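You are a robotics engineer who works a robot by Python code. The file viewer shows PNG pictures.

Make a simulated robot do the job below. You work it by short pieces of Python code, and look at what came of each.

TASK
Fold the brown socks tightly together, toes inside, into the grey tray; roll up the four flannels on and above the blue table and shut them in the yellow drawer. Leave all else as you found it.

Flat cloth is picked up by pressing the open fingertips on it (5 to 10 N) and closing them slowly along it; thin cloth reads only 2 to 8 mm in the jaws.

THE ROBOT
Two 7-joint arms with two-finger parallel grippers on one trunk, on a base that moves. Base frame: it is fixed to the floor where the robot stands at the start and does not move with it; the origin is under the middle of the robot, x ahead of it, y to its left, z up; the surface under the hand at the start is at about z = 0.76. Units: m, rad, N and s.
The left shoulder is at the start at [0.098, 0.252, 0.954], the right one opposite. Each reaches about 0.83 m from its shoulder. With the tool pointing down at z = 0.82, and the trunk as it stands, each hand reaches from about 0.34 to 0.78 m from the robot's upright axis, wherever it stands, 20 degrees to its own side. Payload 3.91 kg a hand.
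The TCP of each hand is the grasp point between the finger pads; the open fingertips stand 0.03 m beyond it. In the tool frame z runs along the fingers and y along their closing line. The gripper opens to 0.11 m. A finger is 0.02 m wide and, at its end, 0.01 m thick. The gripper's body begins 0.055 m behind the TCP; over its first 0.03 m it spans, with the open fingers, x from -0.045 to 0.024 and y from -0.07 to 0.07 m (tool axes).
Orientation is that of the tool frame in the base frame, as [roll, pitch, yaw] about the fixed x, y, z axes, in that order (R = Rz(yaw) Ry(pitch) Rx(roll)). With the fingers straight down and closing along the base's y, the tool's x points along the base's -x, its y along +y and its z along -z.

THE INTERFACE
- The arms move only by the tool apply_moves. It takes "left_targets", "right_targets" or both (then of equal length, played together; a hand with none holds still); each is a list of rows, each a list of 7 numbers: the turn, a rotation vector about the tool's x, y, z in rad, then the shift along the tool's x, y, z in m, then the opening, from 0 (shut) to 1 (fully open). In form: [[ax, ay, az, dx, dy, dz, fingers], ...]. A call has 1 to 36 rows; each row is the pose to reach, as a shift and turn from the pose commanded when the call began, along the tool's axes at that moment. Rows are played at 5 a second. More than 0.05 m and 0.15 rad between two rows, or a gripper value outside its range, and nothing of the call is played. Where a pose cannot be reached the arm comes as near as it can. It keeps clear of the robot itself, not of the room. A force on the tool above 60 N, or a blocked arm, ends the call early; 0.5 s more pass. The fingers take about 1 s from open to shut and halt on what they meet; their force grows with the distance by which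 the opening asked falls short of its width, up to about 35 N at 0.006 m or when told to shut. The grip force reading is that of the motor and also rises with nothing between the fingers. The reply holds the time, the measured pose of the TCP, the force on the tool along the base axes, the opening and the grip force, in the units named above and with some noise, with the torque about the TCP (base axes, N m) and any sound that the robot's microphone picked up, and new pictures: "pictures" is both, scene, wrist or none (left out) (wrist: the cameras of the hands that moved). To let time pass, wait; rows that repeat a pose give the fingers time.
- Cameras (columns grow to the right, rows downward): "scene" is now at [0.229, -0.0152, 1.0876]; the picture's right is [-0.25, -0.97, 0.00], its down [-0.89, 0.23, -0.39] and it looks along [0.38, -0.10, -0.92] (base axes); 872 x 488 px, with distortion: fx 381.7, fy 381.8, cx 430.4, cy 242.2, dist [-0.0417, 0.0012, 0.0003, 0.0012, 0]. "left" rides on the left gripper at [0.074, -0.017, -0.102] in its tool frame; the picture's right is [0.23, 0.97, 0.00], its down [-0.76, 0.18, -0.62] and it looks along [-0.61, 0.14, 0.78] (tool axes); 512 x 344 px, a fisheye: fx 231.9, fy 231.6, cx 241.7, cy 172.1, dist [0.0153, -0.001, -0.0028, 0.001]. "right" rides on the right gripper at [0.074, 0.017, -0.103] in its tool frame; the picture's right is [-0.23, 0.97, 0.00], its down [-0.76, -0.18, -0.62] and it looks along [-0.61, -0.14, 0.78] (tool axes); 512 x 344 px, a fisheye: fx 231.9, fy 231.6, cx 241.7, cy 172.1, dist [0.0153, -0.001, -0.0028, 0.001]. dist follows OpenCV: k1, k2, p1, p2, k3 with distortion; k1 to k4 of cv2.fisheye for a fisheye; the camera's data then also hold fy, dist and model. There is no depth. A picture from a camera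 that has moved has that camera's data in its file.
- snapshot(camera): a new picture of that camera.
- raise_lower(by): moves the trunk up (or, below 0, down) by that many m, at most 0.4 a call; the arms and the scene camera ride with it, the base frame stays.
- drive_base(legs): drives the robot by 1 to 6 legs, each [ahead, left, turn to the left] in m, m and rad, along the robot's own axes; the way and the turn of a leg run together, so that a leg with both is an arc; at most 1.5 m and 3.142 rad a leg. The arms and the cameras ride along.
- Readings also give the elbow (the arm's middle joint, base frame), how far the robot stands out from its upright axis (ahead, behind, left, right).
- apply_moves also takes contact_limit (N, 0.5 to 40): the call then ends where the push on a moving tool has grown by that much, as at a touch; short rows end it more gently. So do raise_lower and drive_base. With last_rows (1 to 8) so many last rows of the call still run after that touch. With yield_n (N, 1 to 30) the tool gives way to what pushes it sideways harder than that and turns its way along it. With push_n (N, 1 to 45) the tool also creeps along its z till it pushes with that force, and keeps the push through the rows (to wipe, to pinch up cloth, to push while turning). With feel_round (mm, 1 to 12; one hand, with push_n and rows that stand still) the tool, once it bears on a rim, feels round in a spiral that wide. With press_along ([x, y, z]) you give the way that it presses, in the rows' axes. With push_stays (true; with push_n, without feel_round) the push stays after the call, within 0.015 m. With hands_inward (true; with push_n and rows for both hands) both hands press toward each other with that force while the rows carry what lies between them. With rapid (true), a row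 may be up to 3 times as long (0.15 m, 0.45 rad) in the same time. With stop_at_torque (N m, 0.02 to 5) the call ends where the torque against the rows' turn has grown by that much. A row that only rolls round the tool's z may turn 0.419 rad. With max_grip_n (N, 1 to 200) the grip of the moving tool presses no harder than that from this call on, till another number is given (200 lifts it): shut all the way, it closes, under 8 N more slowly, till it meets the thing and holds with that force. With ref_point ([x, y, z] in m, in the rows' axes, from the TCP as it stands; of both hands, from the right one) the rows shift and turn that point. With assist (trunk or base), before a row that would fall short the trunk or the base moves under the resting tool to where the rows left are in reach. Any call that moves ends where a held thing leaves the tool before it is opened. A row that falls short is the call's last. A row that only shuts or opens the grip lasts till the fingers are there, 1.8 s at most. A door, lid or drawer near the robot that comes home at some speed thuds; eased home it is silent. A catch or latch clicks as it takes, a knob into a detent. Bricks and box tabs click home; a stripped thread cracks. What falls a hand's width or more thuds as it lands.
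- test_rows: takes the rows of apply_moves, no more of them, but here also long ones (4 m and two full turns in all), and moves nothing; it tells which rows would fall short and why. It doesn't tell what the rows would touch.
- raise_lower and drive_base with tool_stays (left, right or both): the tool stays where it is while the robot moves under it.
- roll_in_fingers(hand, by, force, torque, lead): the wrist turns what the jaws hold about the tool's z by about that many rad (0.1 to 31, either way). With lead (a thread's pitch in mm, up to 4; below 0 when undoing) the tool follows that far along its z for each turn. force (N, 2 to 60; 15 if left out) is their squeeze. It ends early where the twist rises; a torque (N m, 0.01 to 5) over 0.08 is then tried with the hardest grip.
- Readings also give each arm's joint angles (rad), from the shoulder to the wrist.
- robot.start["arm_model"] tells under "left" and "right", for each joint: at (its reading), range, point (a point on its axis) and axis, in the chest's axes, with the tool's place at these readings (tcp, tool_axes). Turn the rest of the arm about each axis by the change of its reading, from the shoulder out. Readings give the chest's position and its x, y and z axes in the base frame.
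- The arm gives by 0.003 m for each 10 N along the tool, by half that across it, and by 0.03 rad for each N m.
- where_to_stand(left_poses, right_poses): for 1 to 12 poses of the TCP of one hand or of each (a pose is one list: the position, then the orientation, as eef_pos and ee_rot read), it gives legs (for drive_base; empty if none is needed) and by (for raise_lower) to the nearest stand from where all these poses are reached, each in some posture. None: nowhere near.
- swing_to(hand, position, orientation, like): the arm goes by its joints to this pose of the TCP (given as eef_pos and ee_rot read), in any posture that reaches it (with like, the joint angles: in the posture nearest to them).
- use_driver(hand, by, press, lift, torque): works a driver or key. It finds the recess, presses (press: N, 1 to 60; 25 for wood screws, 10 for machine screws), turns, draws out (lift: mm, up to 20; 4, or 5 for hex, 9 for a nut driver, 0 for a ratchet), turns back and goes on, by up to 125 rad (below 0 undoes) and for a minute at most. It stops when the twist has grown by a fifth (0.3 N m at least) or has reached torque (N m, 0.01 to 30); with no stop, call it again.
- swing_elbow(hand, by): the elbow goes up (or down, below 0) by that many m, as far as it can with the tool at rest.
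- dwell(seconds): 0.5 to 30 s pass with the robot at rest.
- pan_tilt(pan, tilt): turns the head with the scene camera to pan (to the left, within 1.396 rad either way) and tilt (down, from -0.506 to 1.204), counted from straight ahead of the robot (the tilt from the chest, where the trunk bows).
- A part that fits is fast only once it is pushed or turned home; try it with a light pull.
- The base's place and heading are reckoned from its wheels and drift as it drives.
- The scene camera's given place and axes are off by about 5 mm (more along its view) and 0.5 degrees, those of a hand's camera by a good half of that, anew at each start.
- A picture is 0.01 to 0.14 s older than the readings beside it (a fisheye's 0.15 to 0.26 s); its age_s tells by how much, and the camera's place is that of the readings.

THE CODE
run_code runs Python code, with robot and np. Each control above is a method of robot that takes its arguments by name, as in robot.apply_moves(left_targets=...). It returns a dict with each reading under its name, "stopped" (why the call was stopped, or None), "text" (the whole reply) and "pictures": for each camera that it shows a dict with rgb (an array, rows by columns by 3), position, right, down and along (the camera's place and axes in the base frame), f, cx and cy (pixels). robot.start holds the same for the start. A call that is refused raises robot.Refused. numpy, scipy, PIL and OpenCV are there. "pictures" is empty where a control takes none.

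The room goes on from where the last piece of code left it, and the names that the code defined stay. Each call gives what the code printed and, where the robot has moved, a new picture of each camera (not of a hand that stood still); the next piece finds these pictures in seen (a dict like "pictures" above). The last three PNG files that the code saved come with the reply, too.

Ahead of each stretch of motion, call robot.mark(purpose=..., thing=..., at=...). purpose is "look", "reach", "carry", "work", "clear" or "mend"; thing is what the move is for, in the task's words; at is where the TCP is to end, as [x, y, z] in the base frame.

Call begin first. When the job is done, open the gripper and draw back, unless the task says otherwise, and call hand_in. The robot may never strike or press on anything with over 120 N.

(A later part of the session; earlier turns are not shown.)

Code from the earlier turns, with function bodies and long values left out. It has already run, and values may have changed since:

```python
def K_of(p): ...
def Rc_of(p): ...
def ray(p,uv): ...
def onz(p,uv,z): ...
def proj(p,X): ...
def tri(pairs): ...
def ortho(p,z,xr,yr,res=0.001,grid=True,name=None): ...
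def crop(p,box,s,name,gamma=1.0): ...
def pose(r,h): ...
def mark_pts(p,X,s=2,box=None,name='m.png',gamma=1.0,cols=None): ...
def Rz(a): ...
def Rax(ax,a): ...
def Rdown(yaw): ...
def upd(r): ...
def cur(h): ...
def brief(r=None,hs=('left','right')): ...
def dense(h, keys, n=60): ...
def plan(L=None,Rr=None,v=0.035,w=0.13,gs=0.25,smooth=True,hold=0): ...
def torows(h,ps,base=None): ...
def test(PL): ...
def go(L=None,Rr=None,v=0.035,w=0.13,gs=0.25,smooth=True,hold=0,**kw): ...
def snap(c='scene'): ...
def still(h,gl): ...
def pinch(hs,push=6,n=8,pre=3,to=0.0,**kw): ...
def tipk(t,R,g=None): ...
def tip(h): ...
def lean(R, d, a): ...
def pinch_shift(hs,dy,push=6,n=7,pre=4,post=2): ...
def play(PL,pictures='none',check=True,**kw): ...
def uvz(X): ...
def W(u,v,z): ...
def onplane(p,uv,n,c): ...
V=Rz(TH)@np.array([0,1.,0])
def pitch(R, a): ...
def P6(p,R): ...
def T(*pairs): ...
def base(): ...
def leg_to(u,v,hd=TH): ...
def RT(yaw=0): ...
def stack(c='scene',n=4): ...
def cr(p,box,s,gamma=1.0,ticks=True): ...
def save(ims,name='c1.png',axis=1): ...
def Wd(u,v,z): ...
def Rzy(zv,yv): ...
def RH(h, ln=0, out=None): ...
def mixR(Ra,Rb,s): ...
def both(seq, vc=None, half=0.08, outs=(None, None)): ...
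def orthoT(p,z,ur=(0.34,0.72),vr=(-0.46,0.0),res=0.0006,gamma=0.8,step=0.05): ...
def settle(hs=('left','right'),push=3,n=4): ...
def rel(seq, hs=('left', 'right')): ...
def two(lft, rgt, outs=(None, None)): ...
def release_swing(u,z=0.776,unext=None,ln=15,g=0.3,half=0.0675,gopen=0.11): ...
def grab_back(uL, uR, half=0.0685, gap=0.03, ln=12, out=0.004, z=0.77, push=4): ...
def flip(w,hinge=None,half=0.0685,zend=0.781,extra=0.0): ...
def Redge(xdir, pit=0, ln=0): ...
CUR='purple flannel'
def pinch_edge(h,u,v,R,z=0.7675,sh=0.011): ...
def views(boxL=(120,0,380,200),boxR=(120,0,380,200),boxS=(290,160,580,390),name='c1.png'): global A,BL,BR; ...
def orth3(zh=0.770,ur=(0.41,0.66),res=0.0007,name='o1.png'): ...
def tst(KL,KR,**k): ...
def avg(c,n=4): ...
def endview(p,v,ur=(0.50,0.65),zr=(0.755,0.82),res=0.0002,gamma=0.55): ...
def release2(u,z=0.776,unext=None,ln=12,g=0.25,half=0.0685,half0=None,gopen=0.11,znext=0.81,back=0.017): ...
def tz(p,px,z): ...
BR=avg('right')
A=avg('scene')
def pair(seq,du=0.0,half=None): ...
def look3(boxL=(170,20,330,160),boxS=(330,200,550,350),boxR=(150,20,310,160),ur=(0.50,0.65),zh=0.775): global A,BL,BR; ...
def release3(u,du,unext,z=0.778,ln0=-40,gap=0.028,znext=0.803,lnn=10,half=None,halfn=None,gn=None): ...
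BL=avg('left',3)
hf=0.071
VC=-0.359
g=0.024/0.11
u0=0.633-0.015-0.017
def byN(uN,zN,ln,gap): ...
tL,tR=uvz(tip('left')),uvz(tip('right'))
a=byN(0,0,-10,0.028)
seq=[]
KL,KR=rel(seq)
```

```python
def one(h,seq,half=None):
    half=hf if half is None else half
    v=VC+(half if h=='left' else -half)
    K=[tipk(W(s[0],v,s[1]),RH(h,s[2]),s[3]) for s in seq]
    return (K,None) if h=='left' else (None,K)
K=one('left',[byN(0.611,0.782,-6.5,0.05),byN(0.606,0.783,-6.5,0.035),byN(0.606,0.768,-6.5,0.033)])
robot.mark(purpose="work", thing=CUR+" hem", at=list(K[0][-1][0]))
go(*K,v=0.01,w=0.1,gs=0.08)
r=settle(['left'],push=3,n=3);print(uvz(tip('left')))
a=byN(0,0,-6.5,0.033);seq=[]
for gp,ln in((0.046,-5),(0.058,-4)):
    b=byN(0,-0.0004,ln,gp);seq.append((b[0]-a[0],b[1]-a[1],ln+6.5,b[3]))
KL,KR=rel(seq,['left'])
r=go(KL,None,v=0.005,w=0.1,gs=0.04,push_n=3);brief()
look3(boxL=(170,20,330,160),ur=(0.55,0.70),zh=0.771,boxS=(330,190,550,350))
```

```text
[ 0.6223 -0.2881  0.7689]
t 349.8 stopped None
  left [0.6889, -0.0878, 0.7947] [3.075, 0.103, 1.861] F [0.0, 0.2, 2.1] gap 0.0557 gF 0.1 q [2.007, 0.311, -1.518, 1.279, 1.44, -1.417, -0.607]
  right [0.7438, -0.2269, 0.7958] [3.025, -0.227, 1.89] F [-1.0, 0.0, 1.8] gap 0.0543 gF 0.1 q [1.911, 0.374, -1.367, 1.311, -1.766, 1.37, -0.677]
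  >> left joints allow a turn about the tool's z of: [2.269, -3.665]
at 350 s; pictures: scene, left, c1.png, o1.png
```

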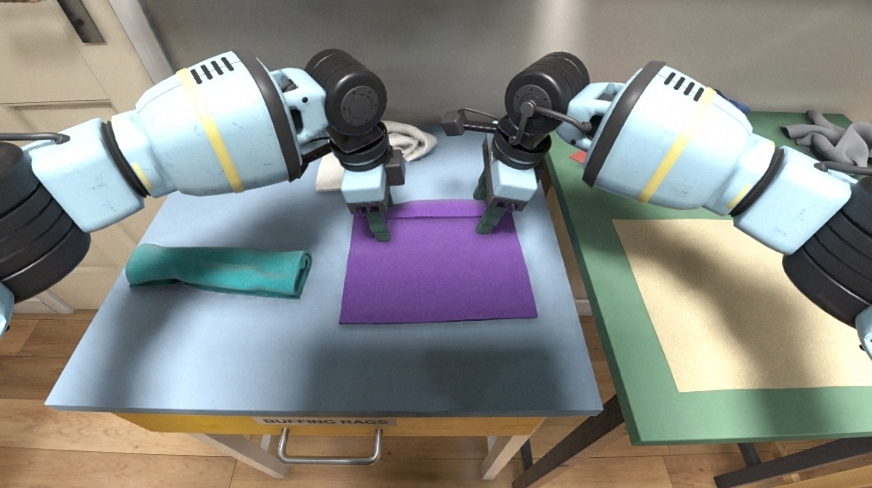

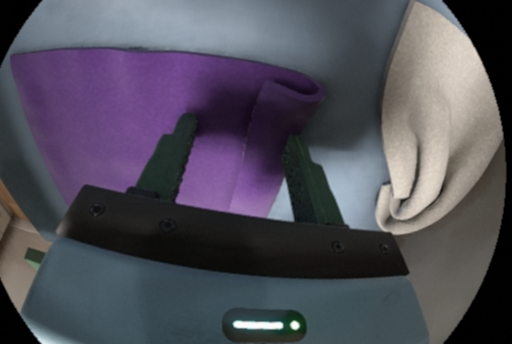

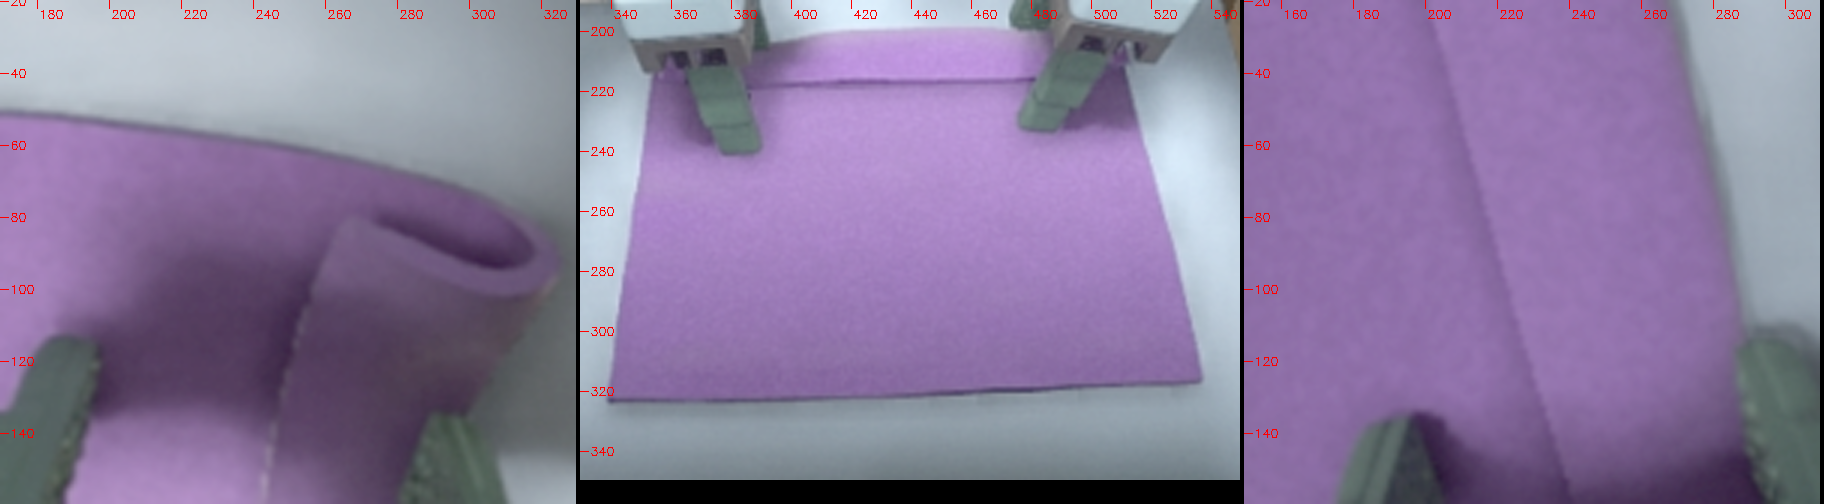

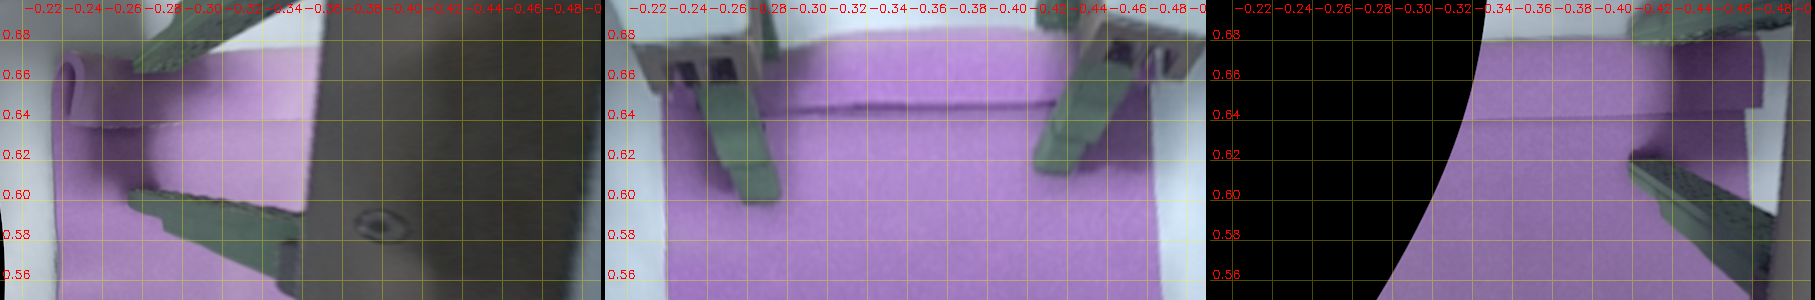

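```python
g=0.024/0.11
KL,KR=two([(0.648,VC+hf,0.786,0,0.045/0.11),(0.665,VC+hf,0.784,5,g),(0.664,VC+hf,0.770,5,g)],[(0.660,VC-hf,0.787,0,0.043/0.11),(0.674,VC-hf,0.785,5,g),(0.673,VC-hf,0.771,5,g)])
print(tst(KL,KR,v=0.011,gs=0.08))
robot.mark(purpose="reach", thing=CUR+" roll", at=list(KR[-1][0]))
go(KL,KR,v=0.011,gs=0.08)
r=pinch_shift(['left','right'],-0.007,push=3,pre=3,n=4,post=2)
print('tips',uvz(tip('left')),uvz(tip('right')),'gaps',r['left_finger_gap'],r['right_finger_gap'])
BL=avg('left',3);im0=cr(BL,(170,20,330,160),3.6,0.55)
uh=0.637
KL,KR=pair([(0.654,0.781,0,0),(uh+0.004,0.789,-14,0),(uh-0.010,0.787,-28,0),(uh-0.022,0.779,-40,0)],du=0.007)
robot.mark(purpose="work", thing=CUR+" roll", at=list(KR[-1][0]))
r=go(KL,KR,v=0.014,w=0.11);brief()
look3(ur=(0.53,0.69));save([im0],'c2.png')
```

```text
(7, 'every row is in reach')
tips [ 0.6571 -0.2886  0.7695] [ 0.6657 -0.4294  0.7688] gaps 0.0056 0.005
t 356.2 stopped None
  left [0.6564, -0.0976, 0.7972] [2.438, 0.08, 1.794] F [0.5, -0.8, 0.3] gap 0.005 gF 5.0 q [1.957, 0.503, -1.649, 1.892, 0.654, -1.274, -0.059]
  right [0.707, -0.2397, 0.7983] [2.435, -0.175, 2.014] F [-1.7, 1.5, 0.7] gap 0.0048 gF 6.5 q [1.817, 0.588, -1.478, 1.899, -2.489, 1.175, -0.227]
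  >> left joints allow a turn about the tool's z of: [3.665, -4.363]
  >> right joints allow a turn about the tool's z of: [3.84, -3.665]
at 356 s; pictures: scene, right, left, c1.png, o1.png, c2.png
```

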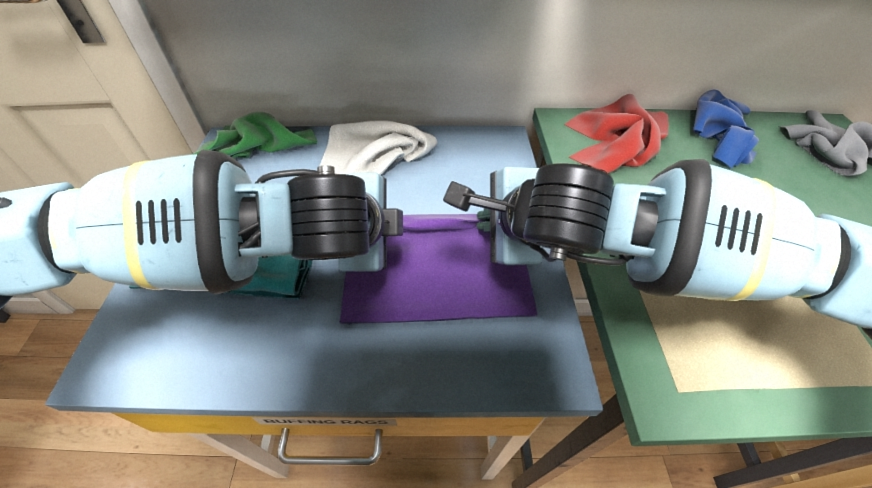

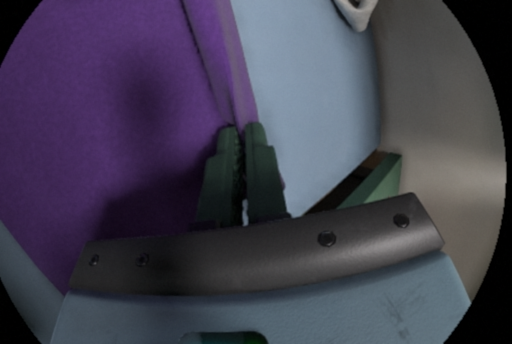

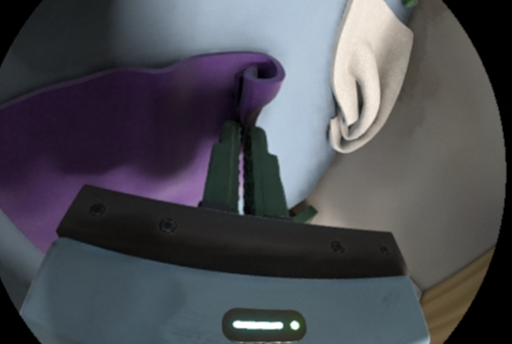

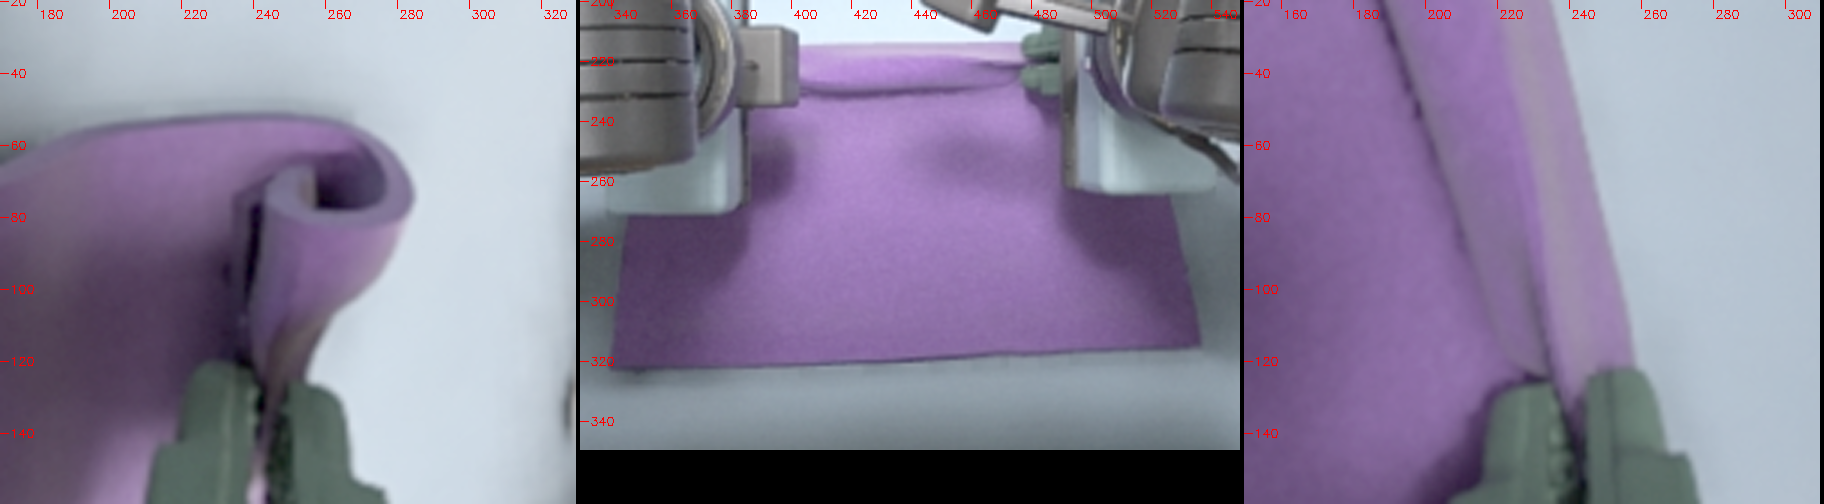

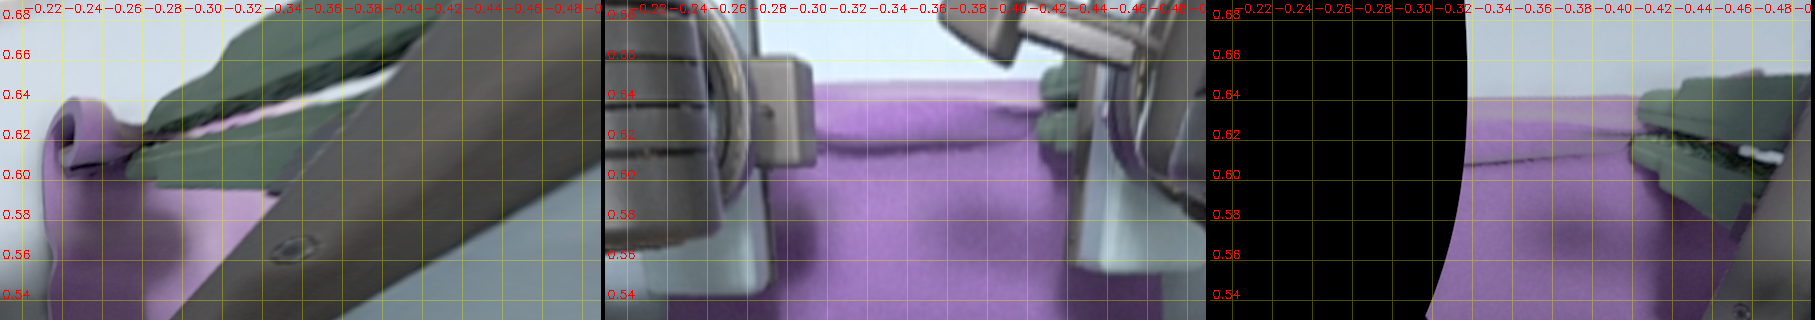

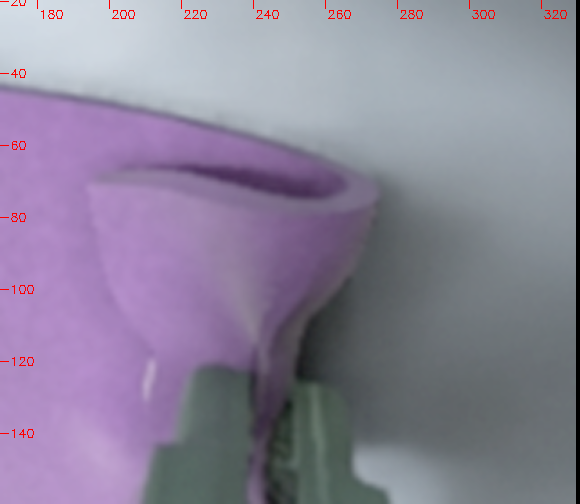

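```python
def relseq(h,unext,znext=0.799,lnn=10,gap=0.026,gn=None):
    u,_,z=uvz(tip(h));g=gap/0.11;gn=g if gn is None else gn
    return [(u-0.001,z+0.0015,-38,0.13),(u-0.006,z,-26,0.19),(u-0.011,z-0.001,-14,g),(u-0.010,z+0.018,-6,g),(unext,znext,lnn,gn)]
K=one('left',relseq('left',0.634))
robot.mark(purpose="reach", thing=CUR+" roll", at=list(K[0][-1][0]))
r=go(*K,v=0.013,w=0.13,gs=0.055);brief()
look3(boxL=(150,10,310,150),ur=(0.55,0.69))
```

```text
t 358.9 stopped None
  left [0.694, -0.0863, 0.825] [-2.96, 0.103, 1.889] F [0.0, 0.1, 0.1] gap 0.0272 gF 0.0 q [2.042, 0.178, -1.454, 0.953, 1.627, -1.642, -0.782]
  right [0.707, -0.2398, 0.798] [2.437, -0.173, 2.012] F [-1.2, 0.7, 0.8] gap 0.0048 gF 6.8 q [1.819, 0.586, -1.477, 1.897, -2.485, 1.178, -0.227]
  >> left joints allow a turn about the tool's z of: [2.094, -3.84]
at 359 s; pictures: scene, left, c1.png, o1.png
```

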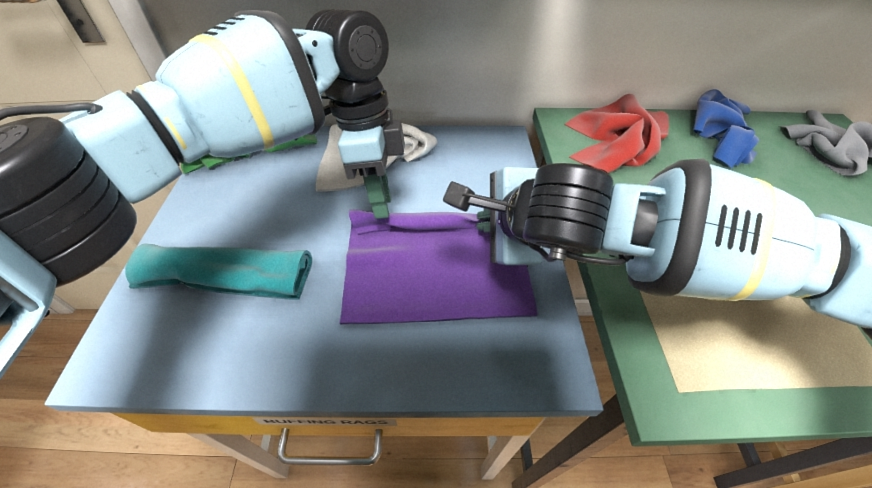

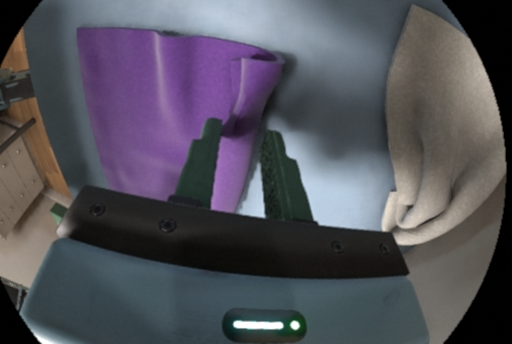

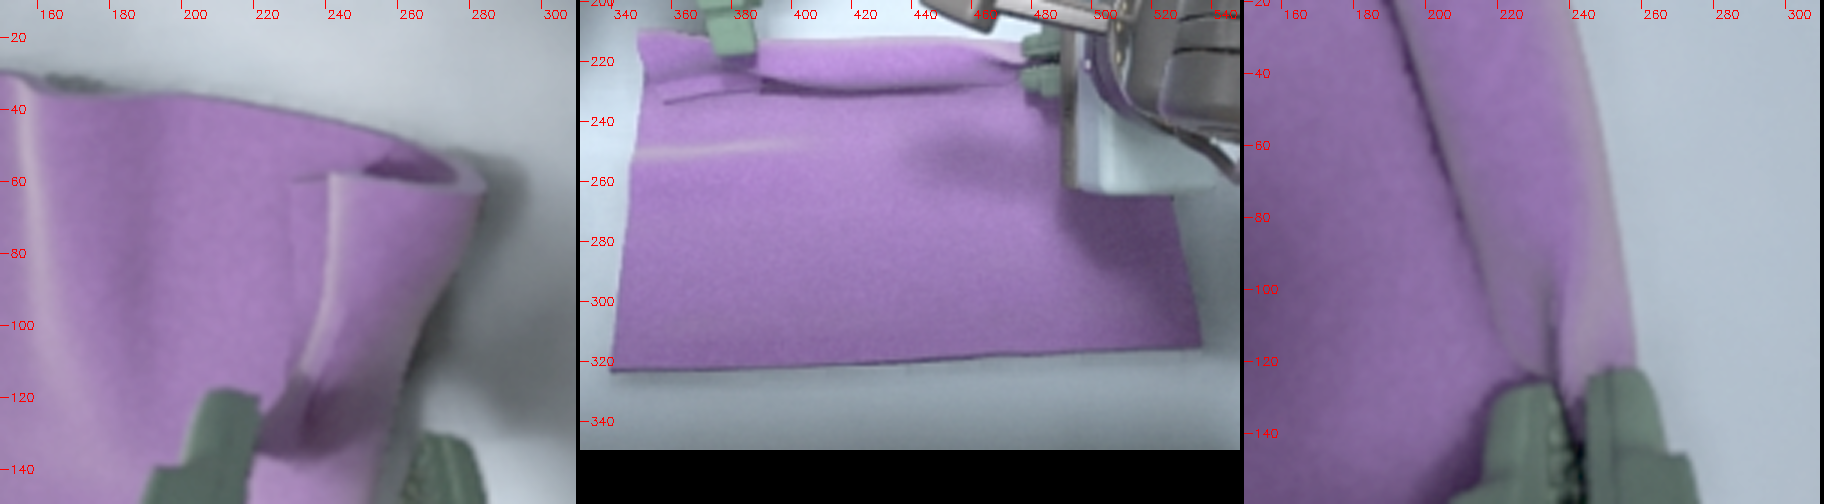

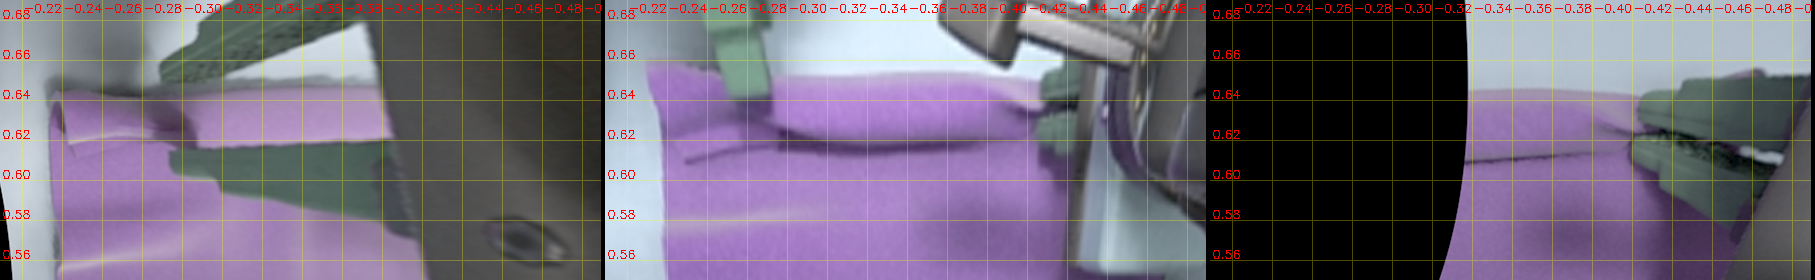

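```python
g=0.028/0.11
K=one('left',[(0.632,0.787,2,g),(0.631,0.7735,0,g),(0.631,0.7735,0,0.0)])
robot.mark(purpose="mend", thing=CUR+" roll", at=list(K[0][-1][0]))
r=go(*K,v=0.012,w=0.12,gs=0.07,hold=2,smooth=False);print(r['left_finger_gap'])
KL,KR=two([(0.638,VC+hf,0.795,-16,0),(0.655,VC+hf,0.801,-40,0)],[(0.640,VC-hf,0.796,-40,0),(0.660,VC-hf,0.802,-40,0)])
r=go(KL,KR,v=0.012,w=0.12);brief()
look3(ur=(0.55,0.72),boxS=(330,180,550,350),zh=0.785)
```

```text
0.0048
t 363.8 stopped None
  left [0.6941, -0.0856, 0.8196] [2.44, 0.082, 1.799] F [0.2, -0.1, 0.0] gap 0.0042 gF 35.0 q [2.026, 0.471, -1.648, 1.759, 0.754, -1.208, -0.141]
  right [0.7431, -0.2281, 0.8217] [2.429, -0.173, 2.014] F [-1.7, 0.5, 0.0] gap 0.0045 gF 6.1 q [1.869, 0.546, -1.445, 1.772, -2.402, 1.143, -0.323]
  >> left joints allow a turn about the tool's z of: [3.491, -4.363]
  >> right joints allow a turn about the tool's z of: [4.014, -3.491]
at 364 s; pictures: scene, right, left, c1.png, o1.png
```

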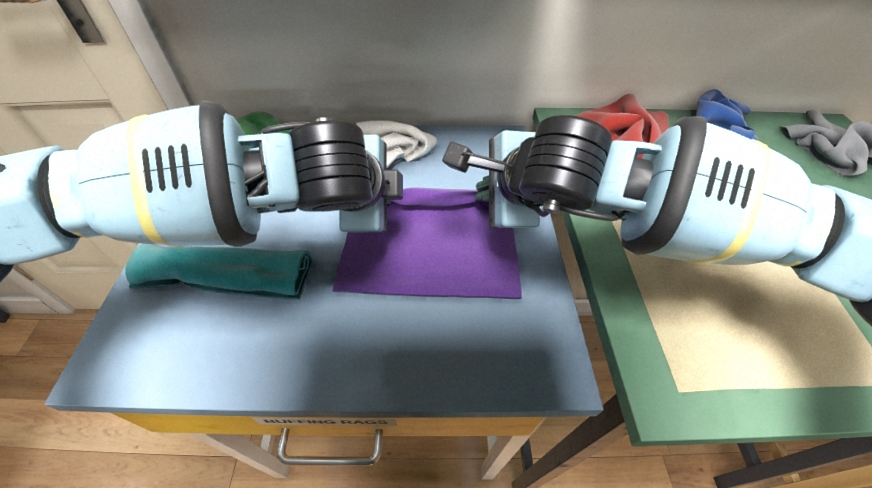

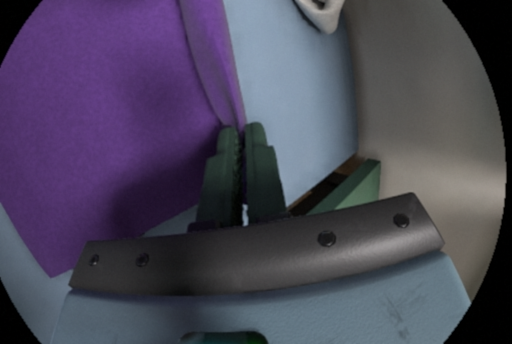

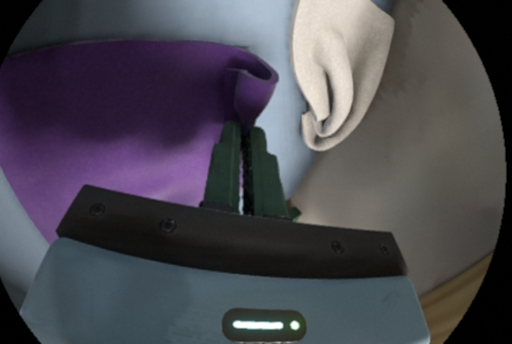

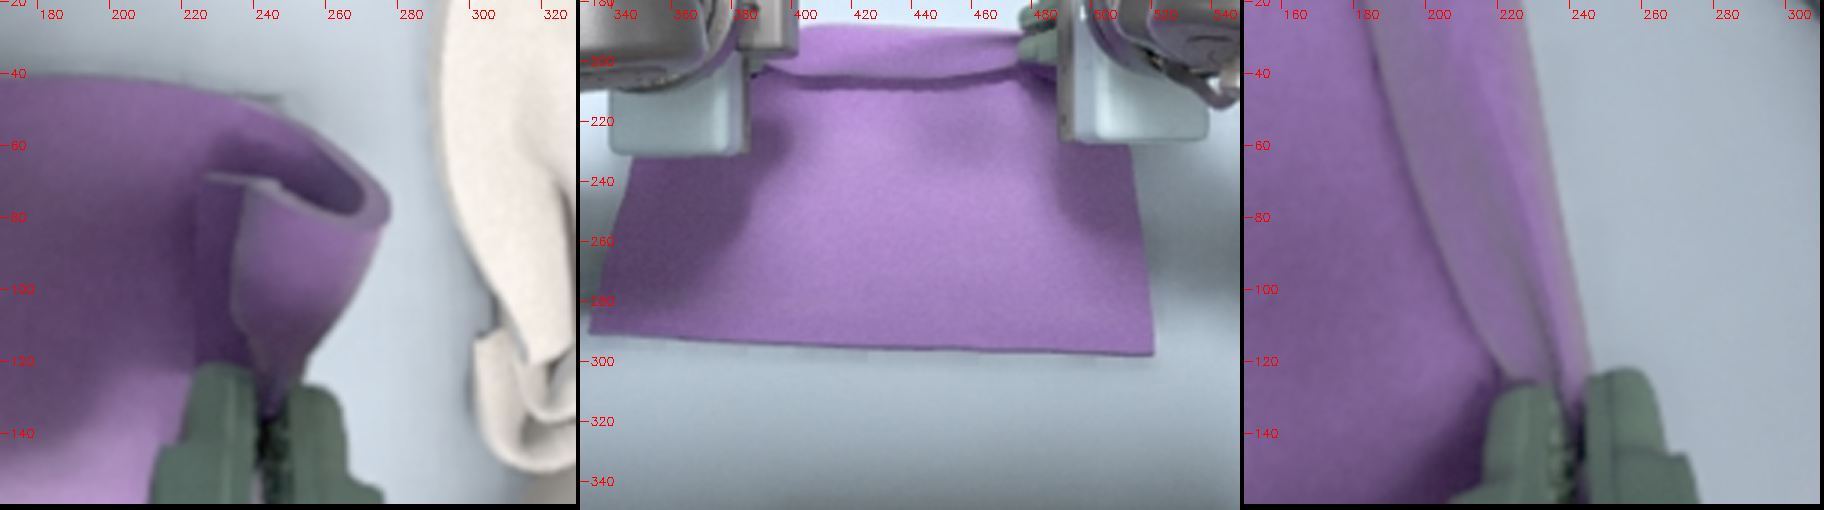

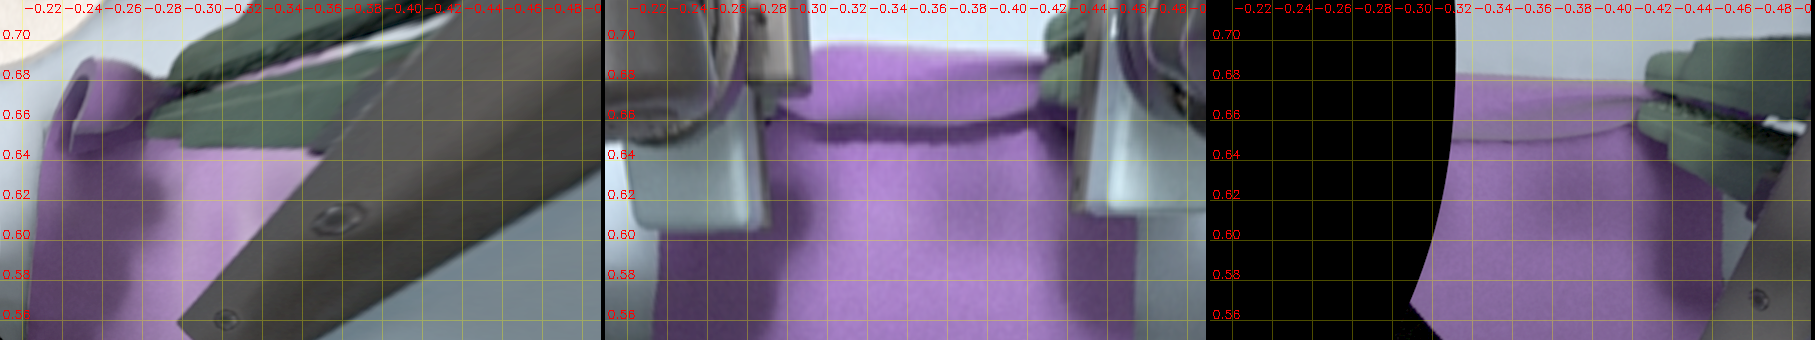

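```python
for px in [(333,290),(430,295),(521,298)]: print(px,tz(A,px,0.772))
print(tz(BR,(50,275),0.766))
save([cr(BL,(205,30,290,135),8,0.5),cr(BR,(160,0,270,150),5.6,0.5)],'c1.png')
save([cr(A,(370,175,500,225),10,0.55)],'c2.png')
print(uvz(np.array(BL['position'])),uvz(np.array(BR['position'])),uvz(np.array(A['position'])))
for px in [(226,69),(240,70),(275,78),(240,47),(200,41)]:
    d=ray(BL,px)[0];p=np.array(BL['position'])
    print(px,[np.round(uvz(p+d*((v-p@V)/(d@V))),4) for v in (-0.23,-0.235)])
```

```text
(333, 290) [ 0.5178 -0.2257  0.772 ]
(430, 295) [ 0.5101 -0.355   0.772 ]
(521, 298) [ 0.5051 -0.4743  0.772 ]
[ 0.4986 -0.4703  0.766 ]
[ 0.5653 -0.1998  0.8812] [ 0.5818 -0.3865  0.9225] [ 0.2424 -0.3551  1.2026]
(226, 69) [array([ 0.6188, -0.23  ,  0.8158]), array([ 0.6277, -0.235 ,  0.8049])]
(240, 70) [array([ 0.6243, -0.23  ,  0.8175]), array([ 0.6341, -0.235 ,  0.8069])]
(275, 78) [array([ 0.6354, -0.23  ,  0.8261]), array([ 0.647, -0.235,  0.817])]
(240, 47) [array([ 0.6473, -0.23  ,  0.7883]), array([ 0.6609, -0.235 ,  0.7729])]
(200, 41) [array([ 0.6291, -0.23  ,  0.7778]), array([ 0.6396, -0.235 ,  0.7606])]
at 364 s; pictures: c1.png, c2.png
```

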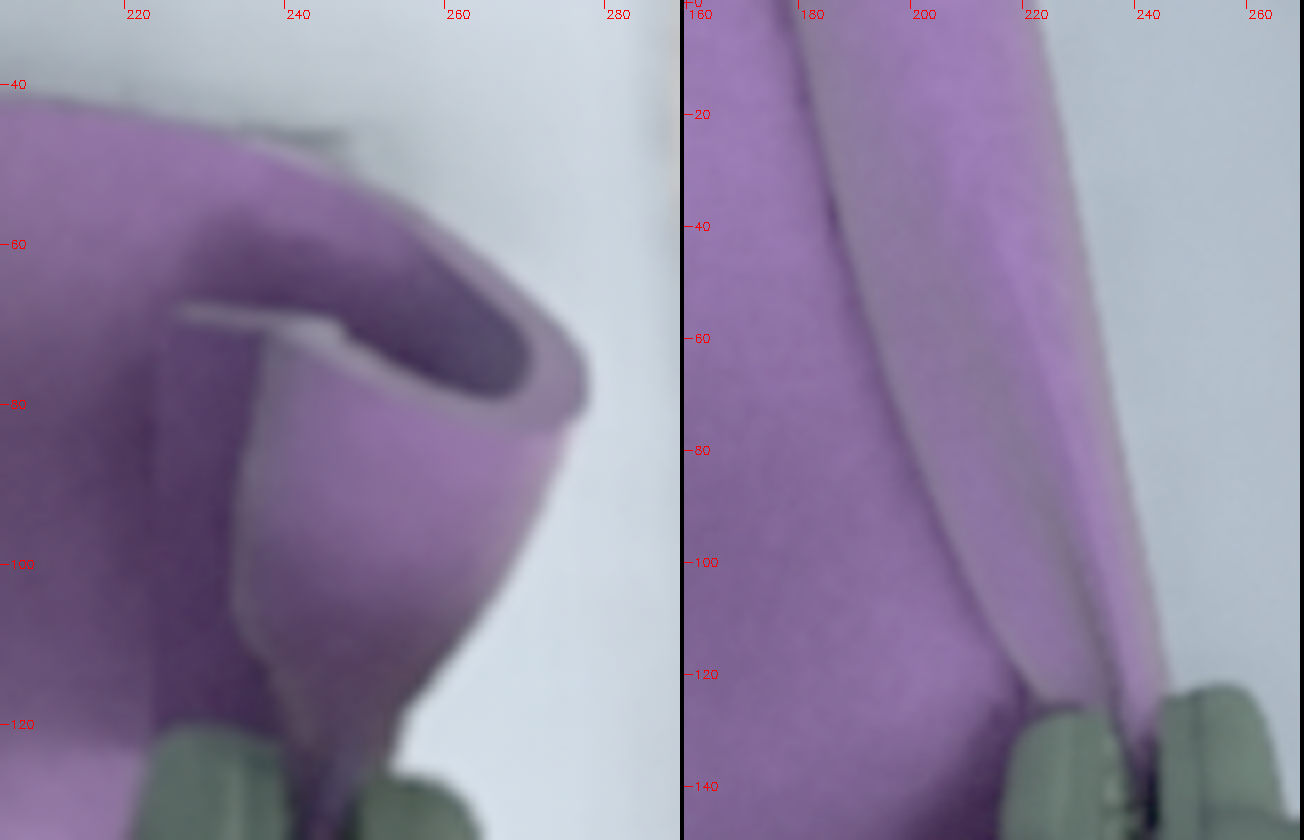

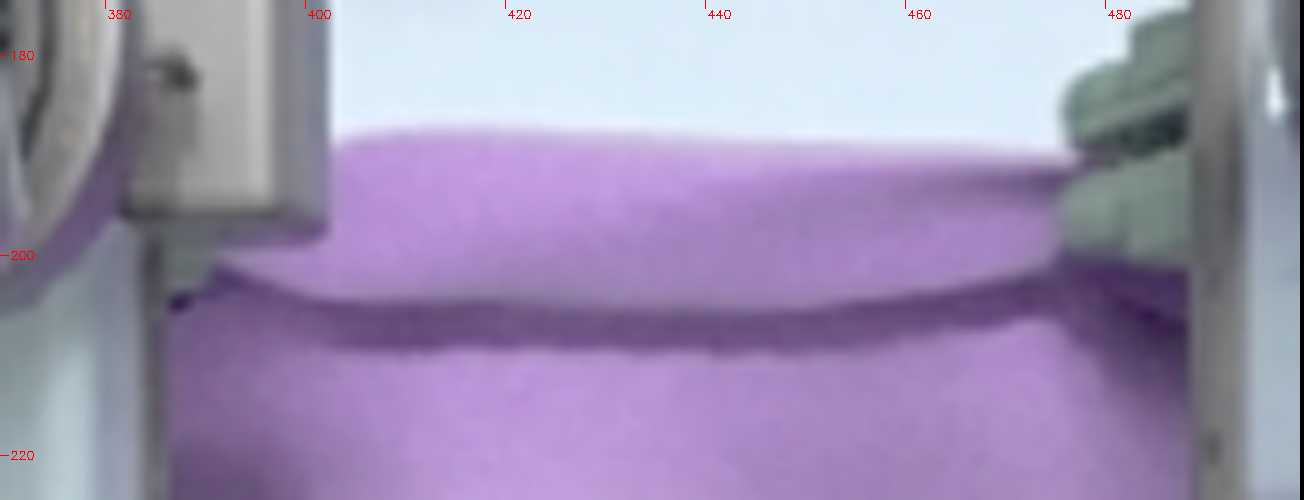

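```python
KL,KR=pair([(0.648,0.792,-42,0),(0.632,0.788,-43,0),(0.617,0.783,-43,0),(0.609,0.779,-41,0)],du=0.005)
robot.mark(purpose="work", thing=CUR+" roll", at=list(KR[-1][0]))
r=go(KL,KR,v=0.011,w=0.12);brief()
look3(ur=(0.55,0.70),boxS=(330,180,550,350),zh=0.777)
```

```text
t 365.5 stopped None
  left [0.6488, -0.0998, 0.7985] [2.424, 0.077, 1.801] F [0.3, 0.0, 0.1] gap 0.0042 gF 34.5 q [1.983, 0.504, -1.689, 1.925, 0.637, -1.286, -0.005]
  right [0.6986, -0.2426, 0.7985] [2.41, -0.166, 2.019] F [-1.5, 0.6, 0.1] gap 0.0045 gF 6.1 q [1.808, 0.599, -1.487, 1.941, -2.538, 1.192, -0.195]
  >> left joints allow a turn about the tool's z of: [3.665, -4.363]
  >> right joints allow a turn about the tool's z of: [3.84, -3.665]
at 365 s; pictures: scene, right, left, c1.png, o1.png
```

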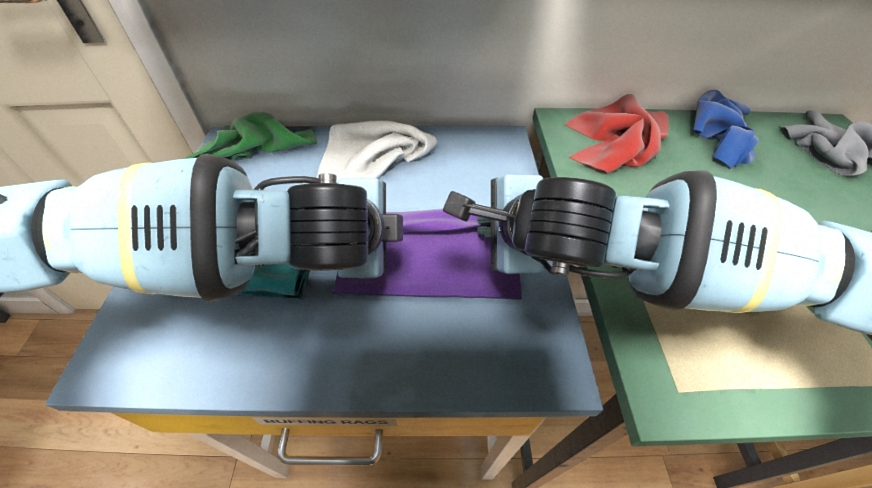

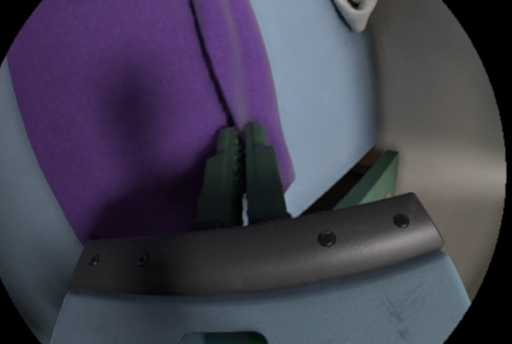

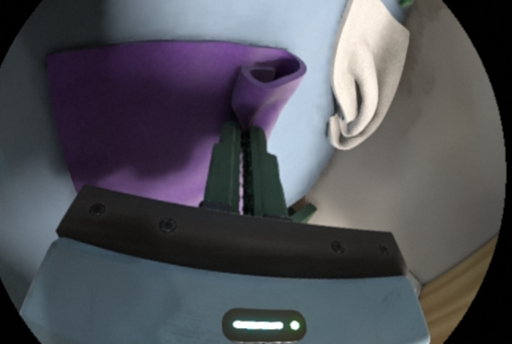

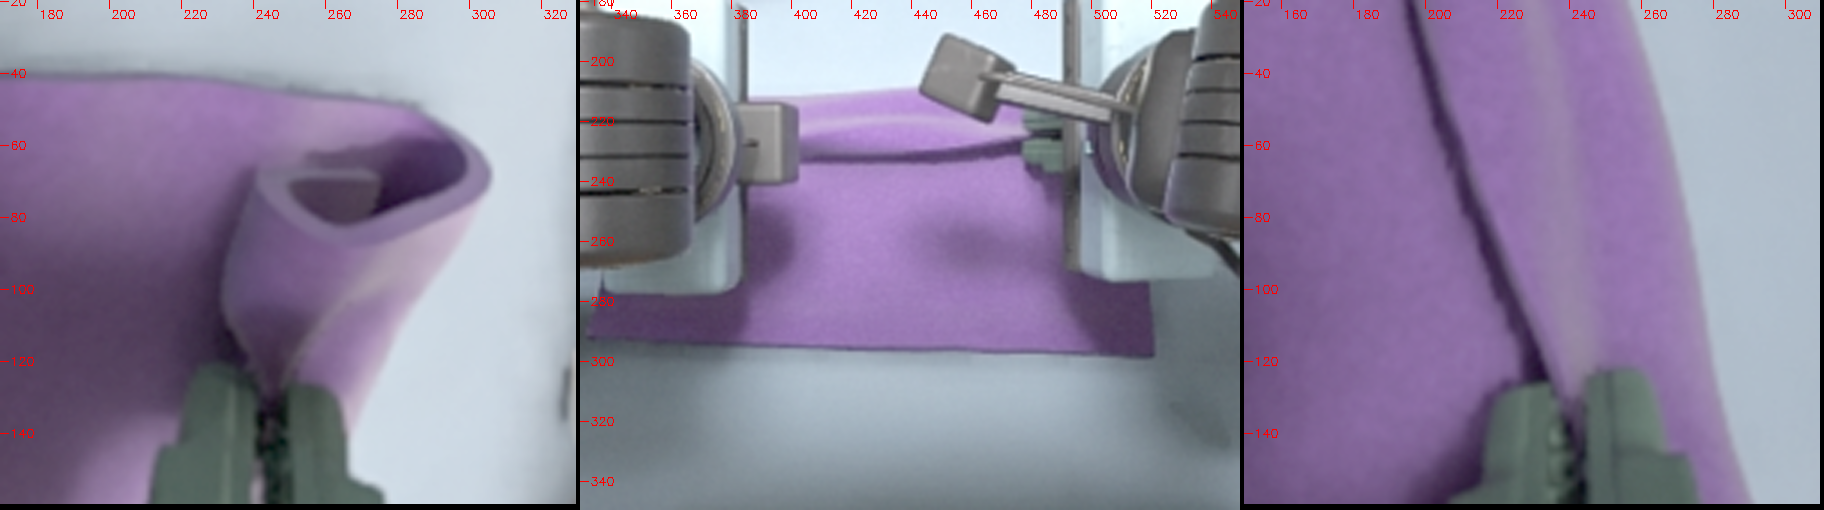

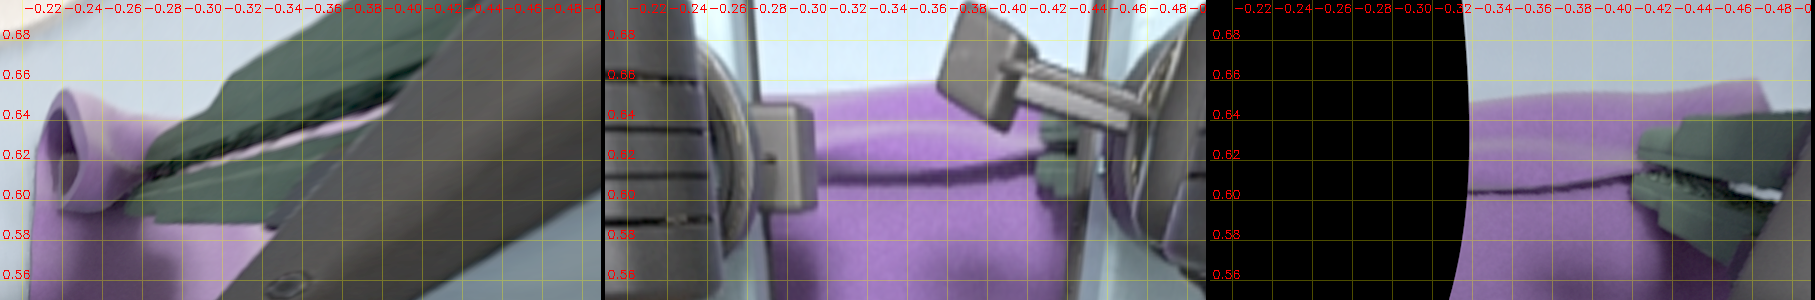

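```python
KL=one('left',relseq('left',0.636,znext=0.801))[0];KR=one('right',relseq('right',0.646,znext=0.802))[1]
robot.mark(purpose="reach", thing=CUR+" roll", at=list(KR[-1][0]))
r=go(KL,KR,v=0.013,w=0.13,gs=0.055);brief()
look3(boxL=(150,10,310,150),ur=(0.49,0.69),boxS=(330,180,550,350))
```

```text
t 369.2 stopped None
  left [0.6967, -0.0842, 0.8262] [-2.967, 0.103, 1.887] F [0.1, 0.0, 0.2] gap 0.0244 gF 0.1 q [2.058, 0.176, -1.482, 0.941, 1.649, -1.625, -0.794]
  right [0.7492, -0.2265, 0.8268] [-2.96, -0.222, 1.829] F [-0.6, 0.0, 0.3] gap 0.0244 gF 0.0 q [1.99, 0.216, -1.333, 0.934, -1.534, 1.625, -0.846]
  >> left joints allow a turn about the tool's z of: [2.094, -3.84]
  >> right joints allow a turn about the tool's z of: [3.84, -2.094]
at 369 s; pictures: scene, right, left, c1.png, o1.png
```

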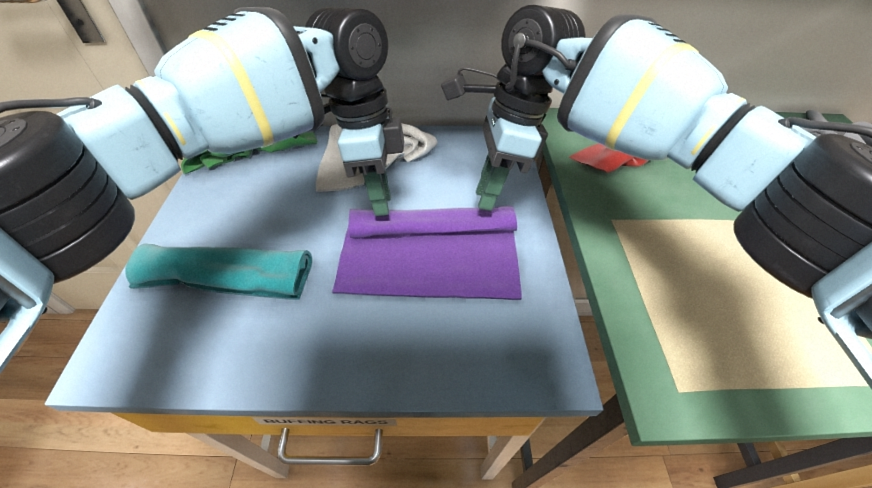

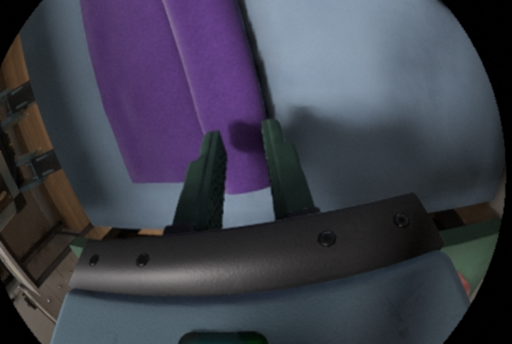

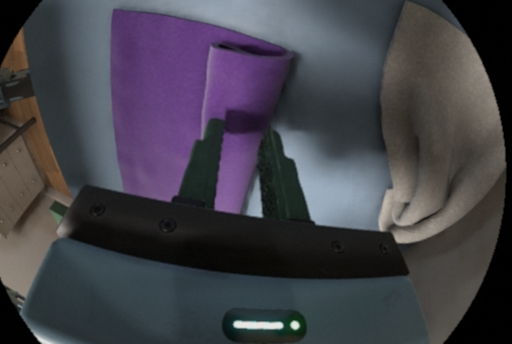

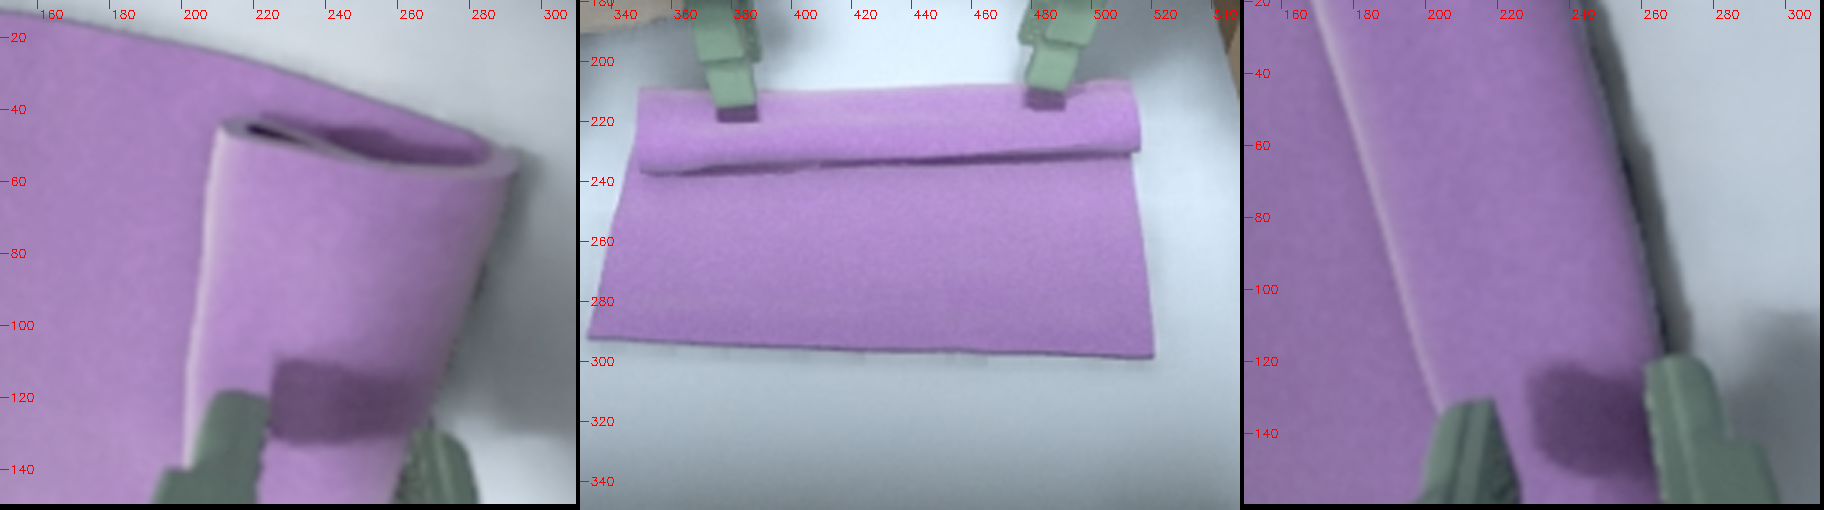

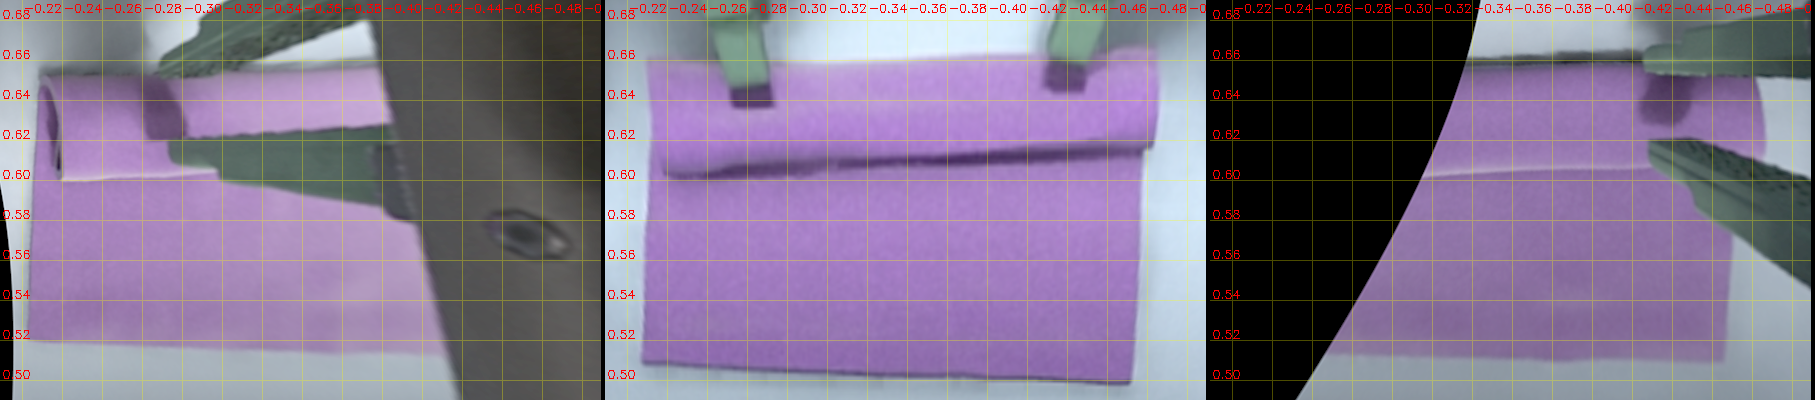

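```python
g=0.048/0.11;VC=-0.353
cL,cR=0.643-0.024,0.648-0.024
KL,KR=two([(cL+0.004,VC+hf,0.792,2,g),(cL,VC+hf,0.771,0,g)],[(cR+0.004,VC-hf,0.793,2,g),(cR,VC-hf,0.772,0,g)])
robot.mark(purpose="work", thing=CUR+" roll", at=list(KR[-1][0]))
go(KL,KR,v=0.013,gs=0.1)
r=pinch_shift(['left','right'],0.019,push=3,pre=3,n=7,post=2)
print('tips',uvz(tip('left')),uvz(tip('right')),'gaps',r['left_finger_gap'],r['right_finger_gap'],r['left_gripper_force'],r['right_gripper_force'])
look3(ur=(0.49,0.69),boxS=(330,180,550,350))
```

```text
tips [ 0.6372 -0.283   0.7686] [ 0.6432 -0.423   0.7684] gaps 0.0084 0.0081 30.3 15.7
at 373 s; pictures: scene, right, left, c1.png, o1.png
```

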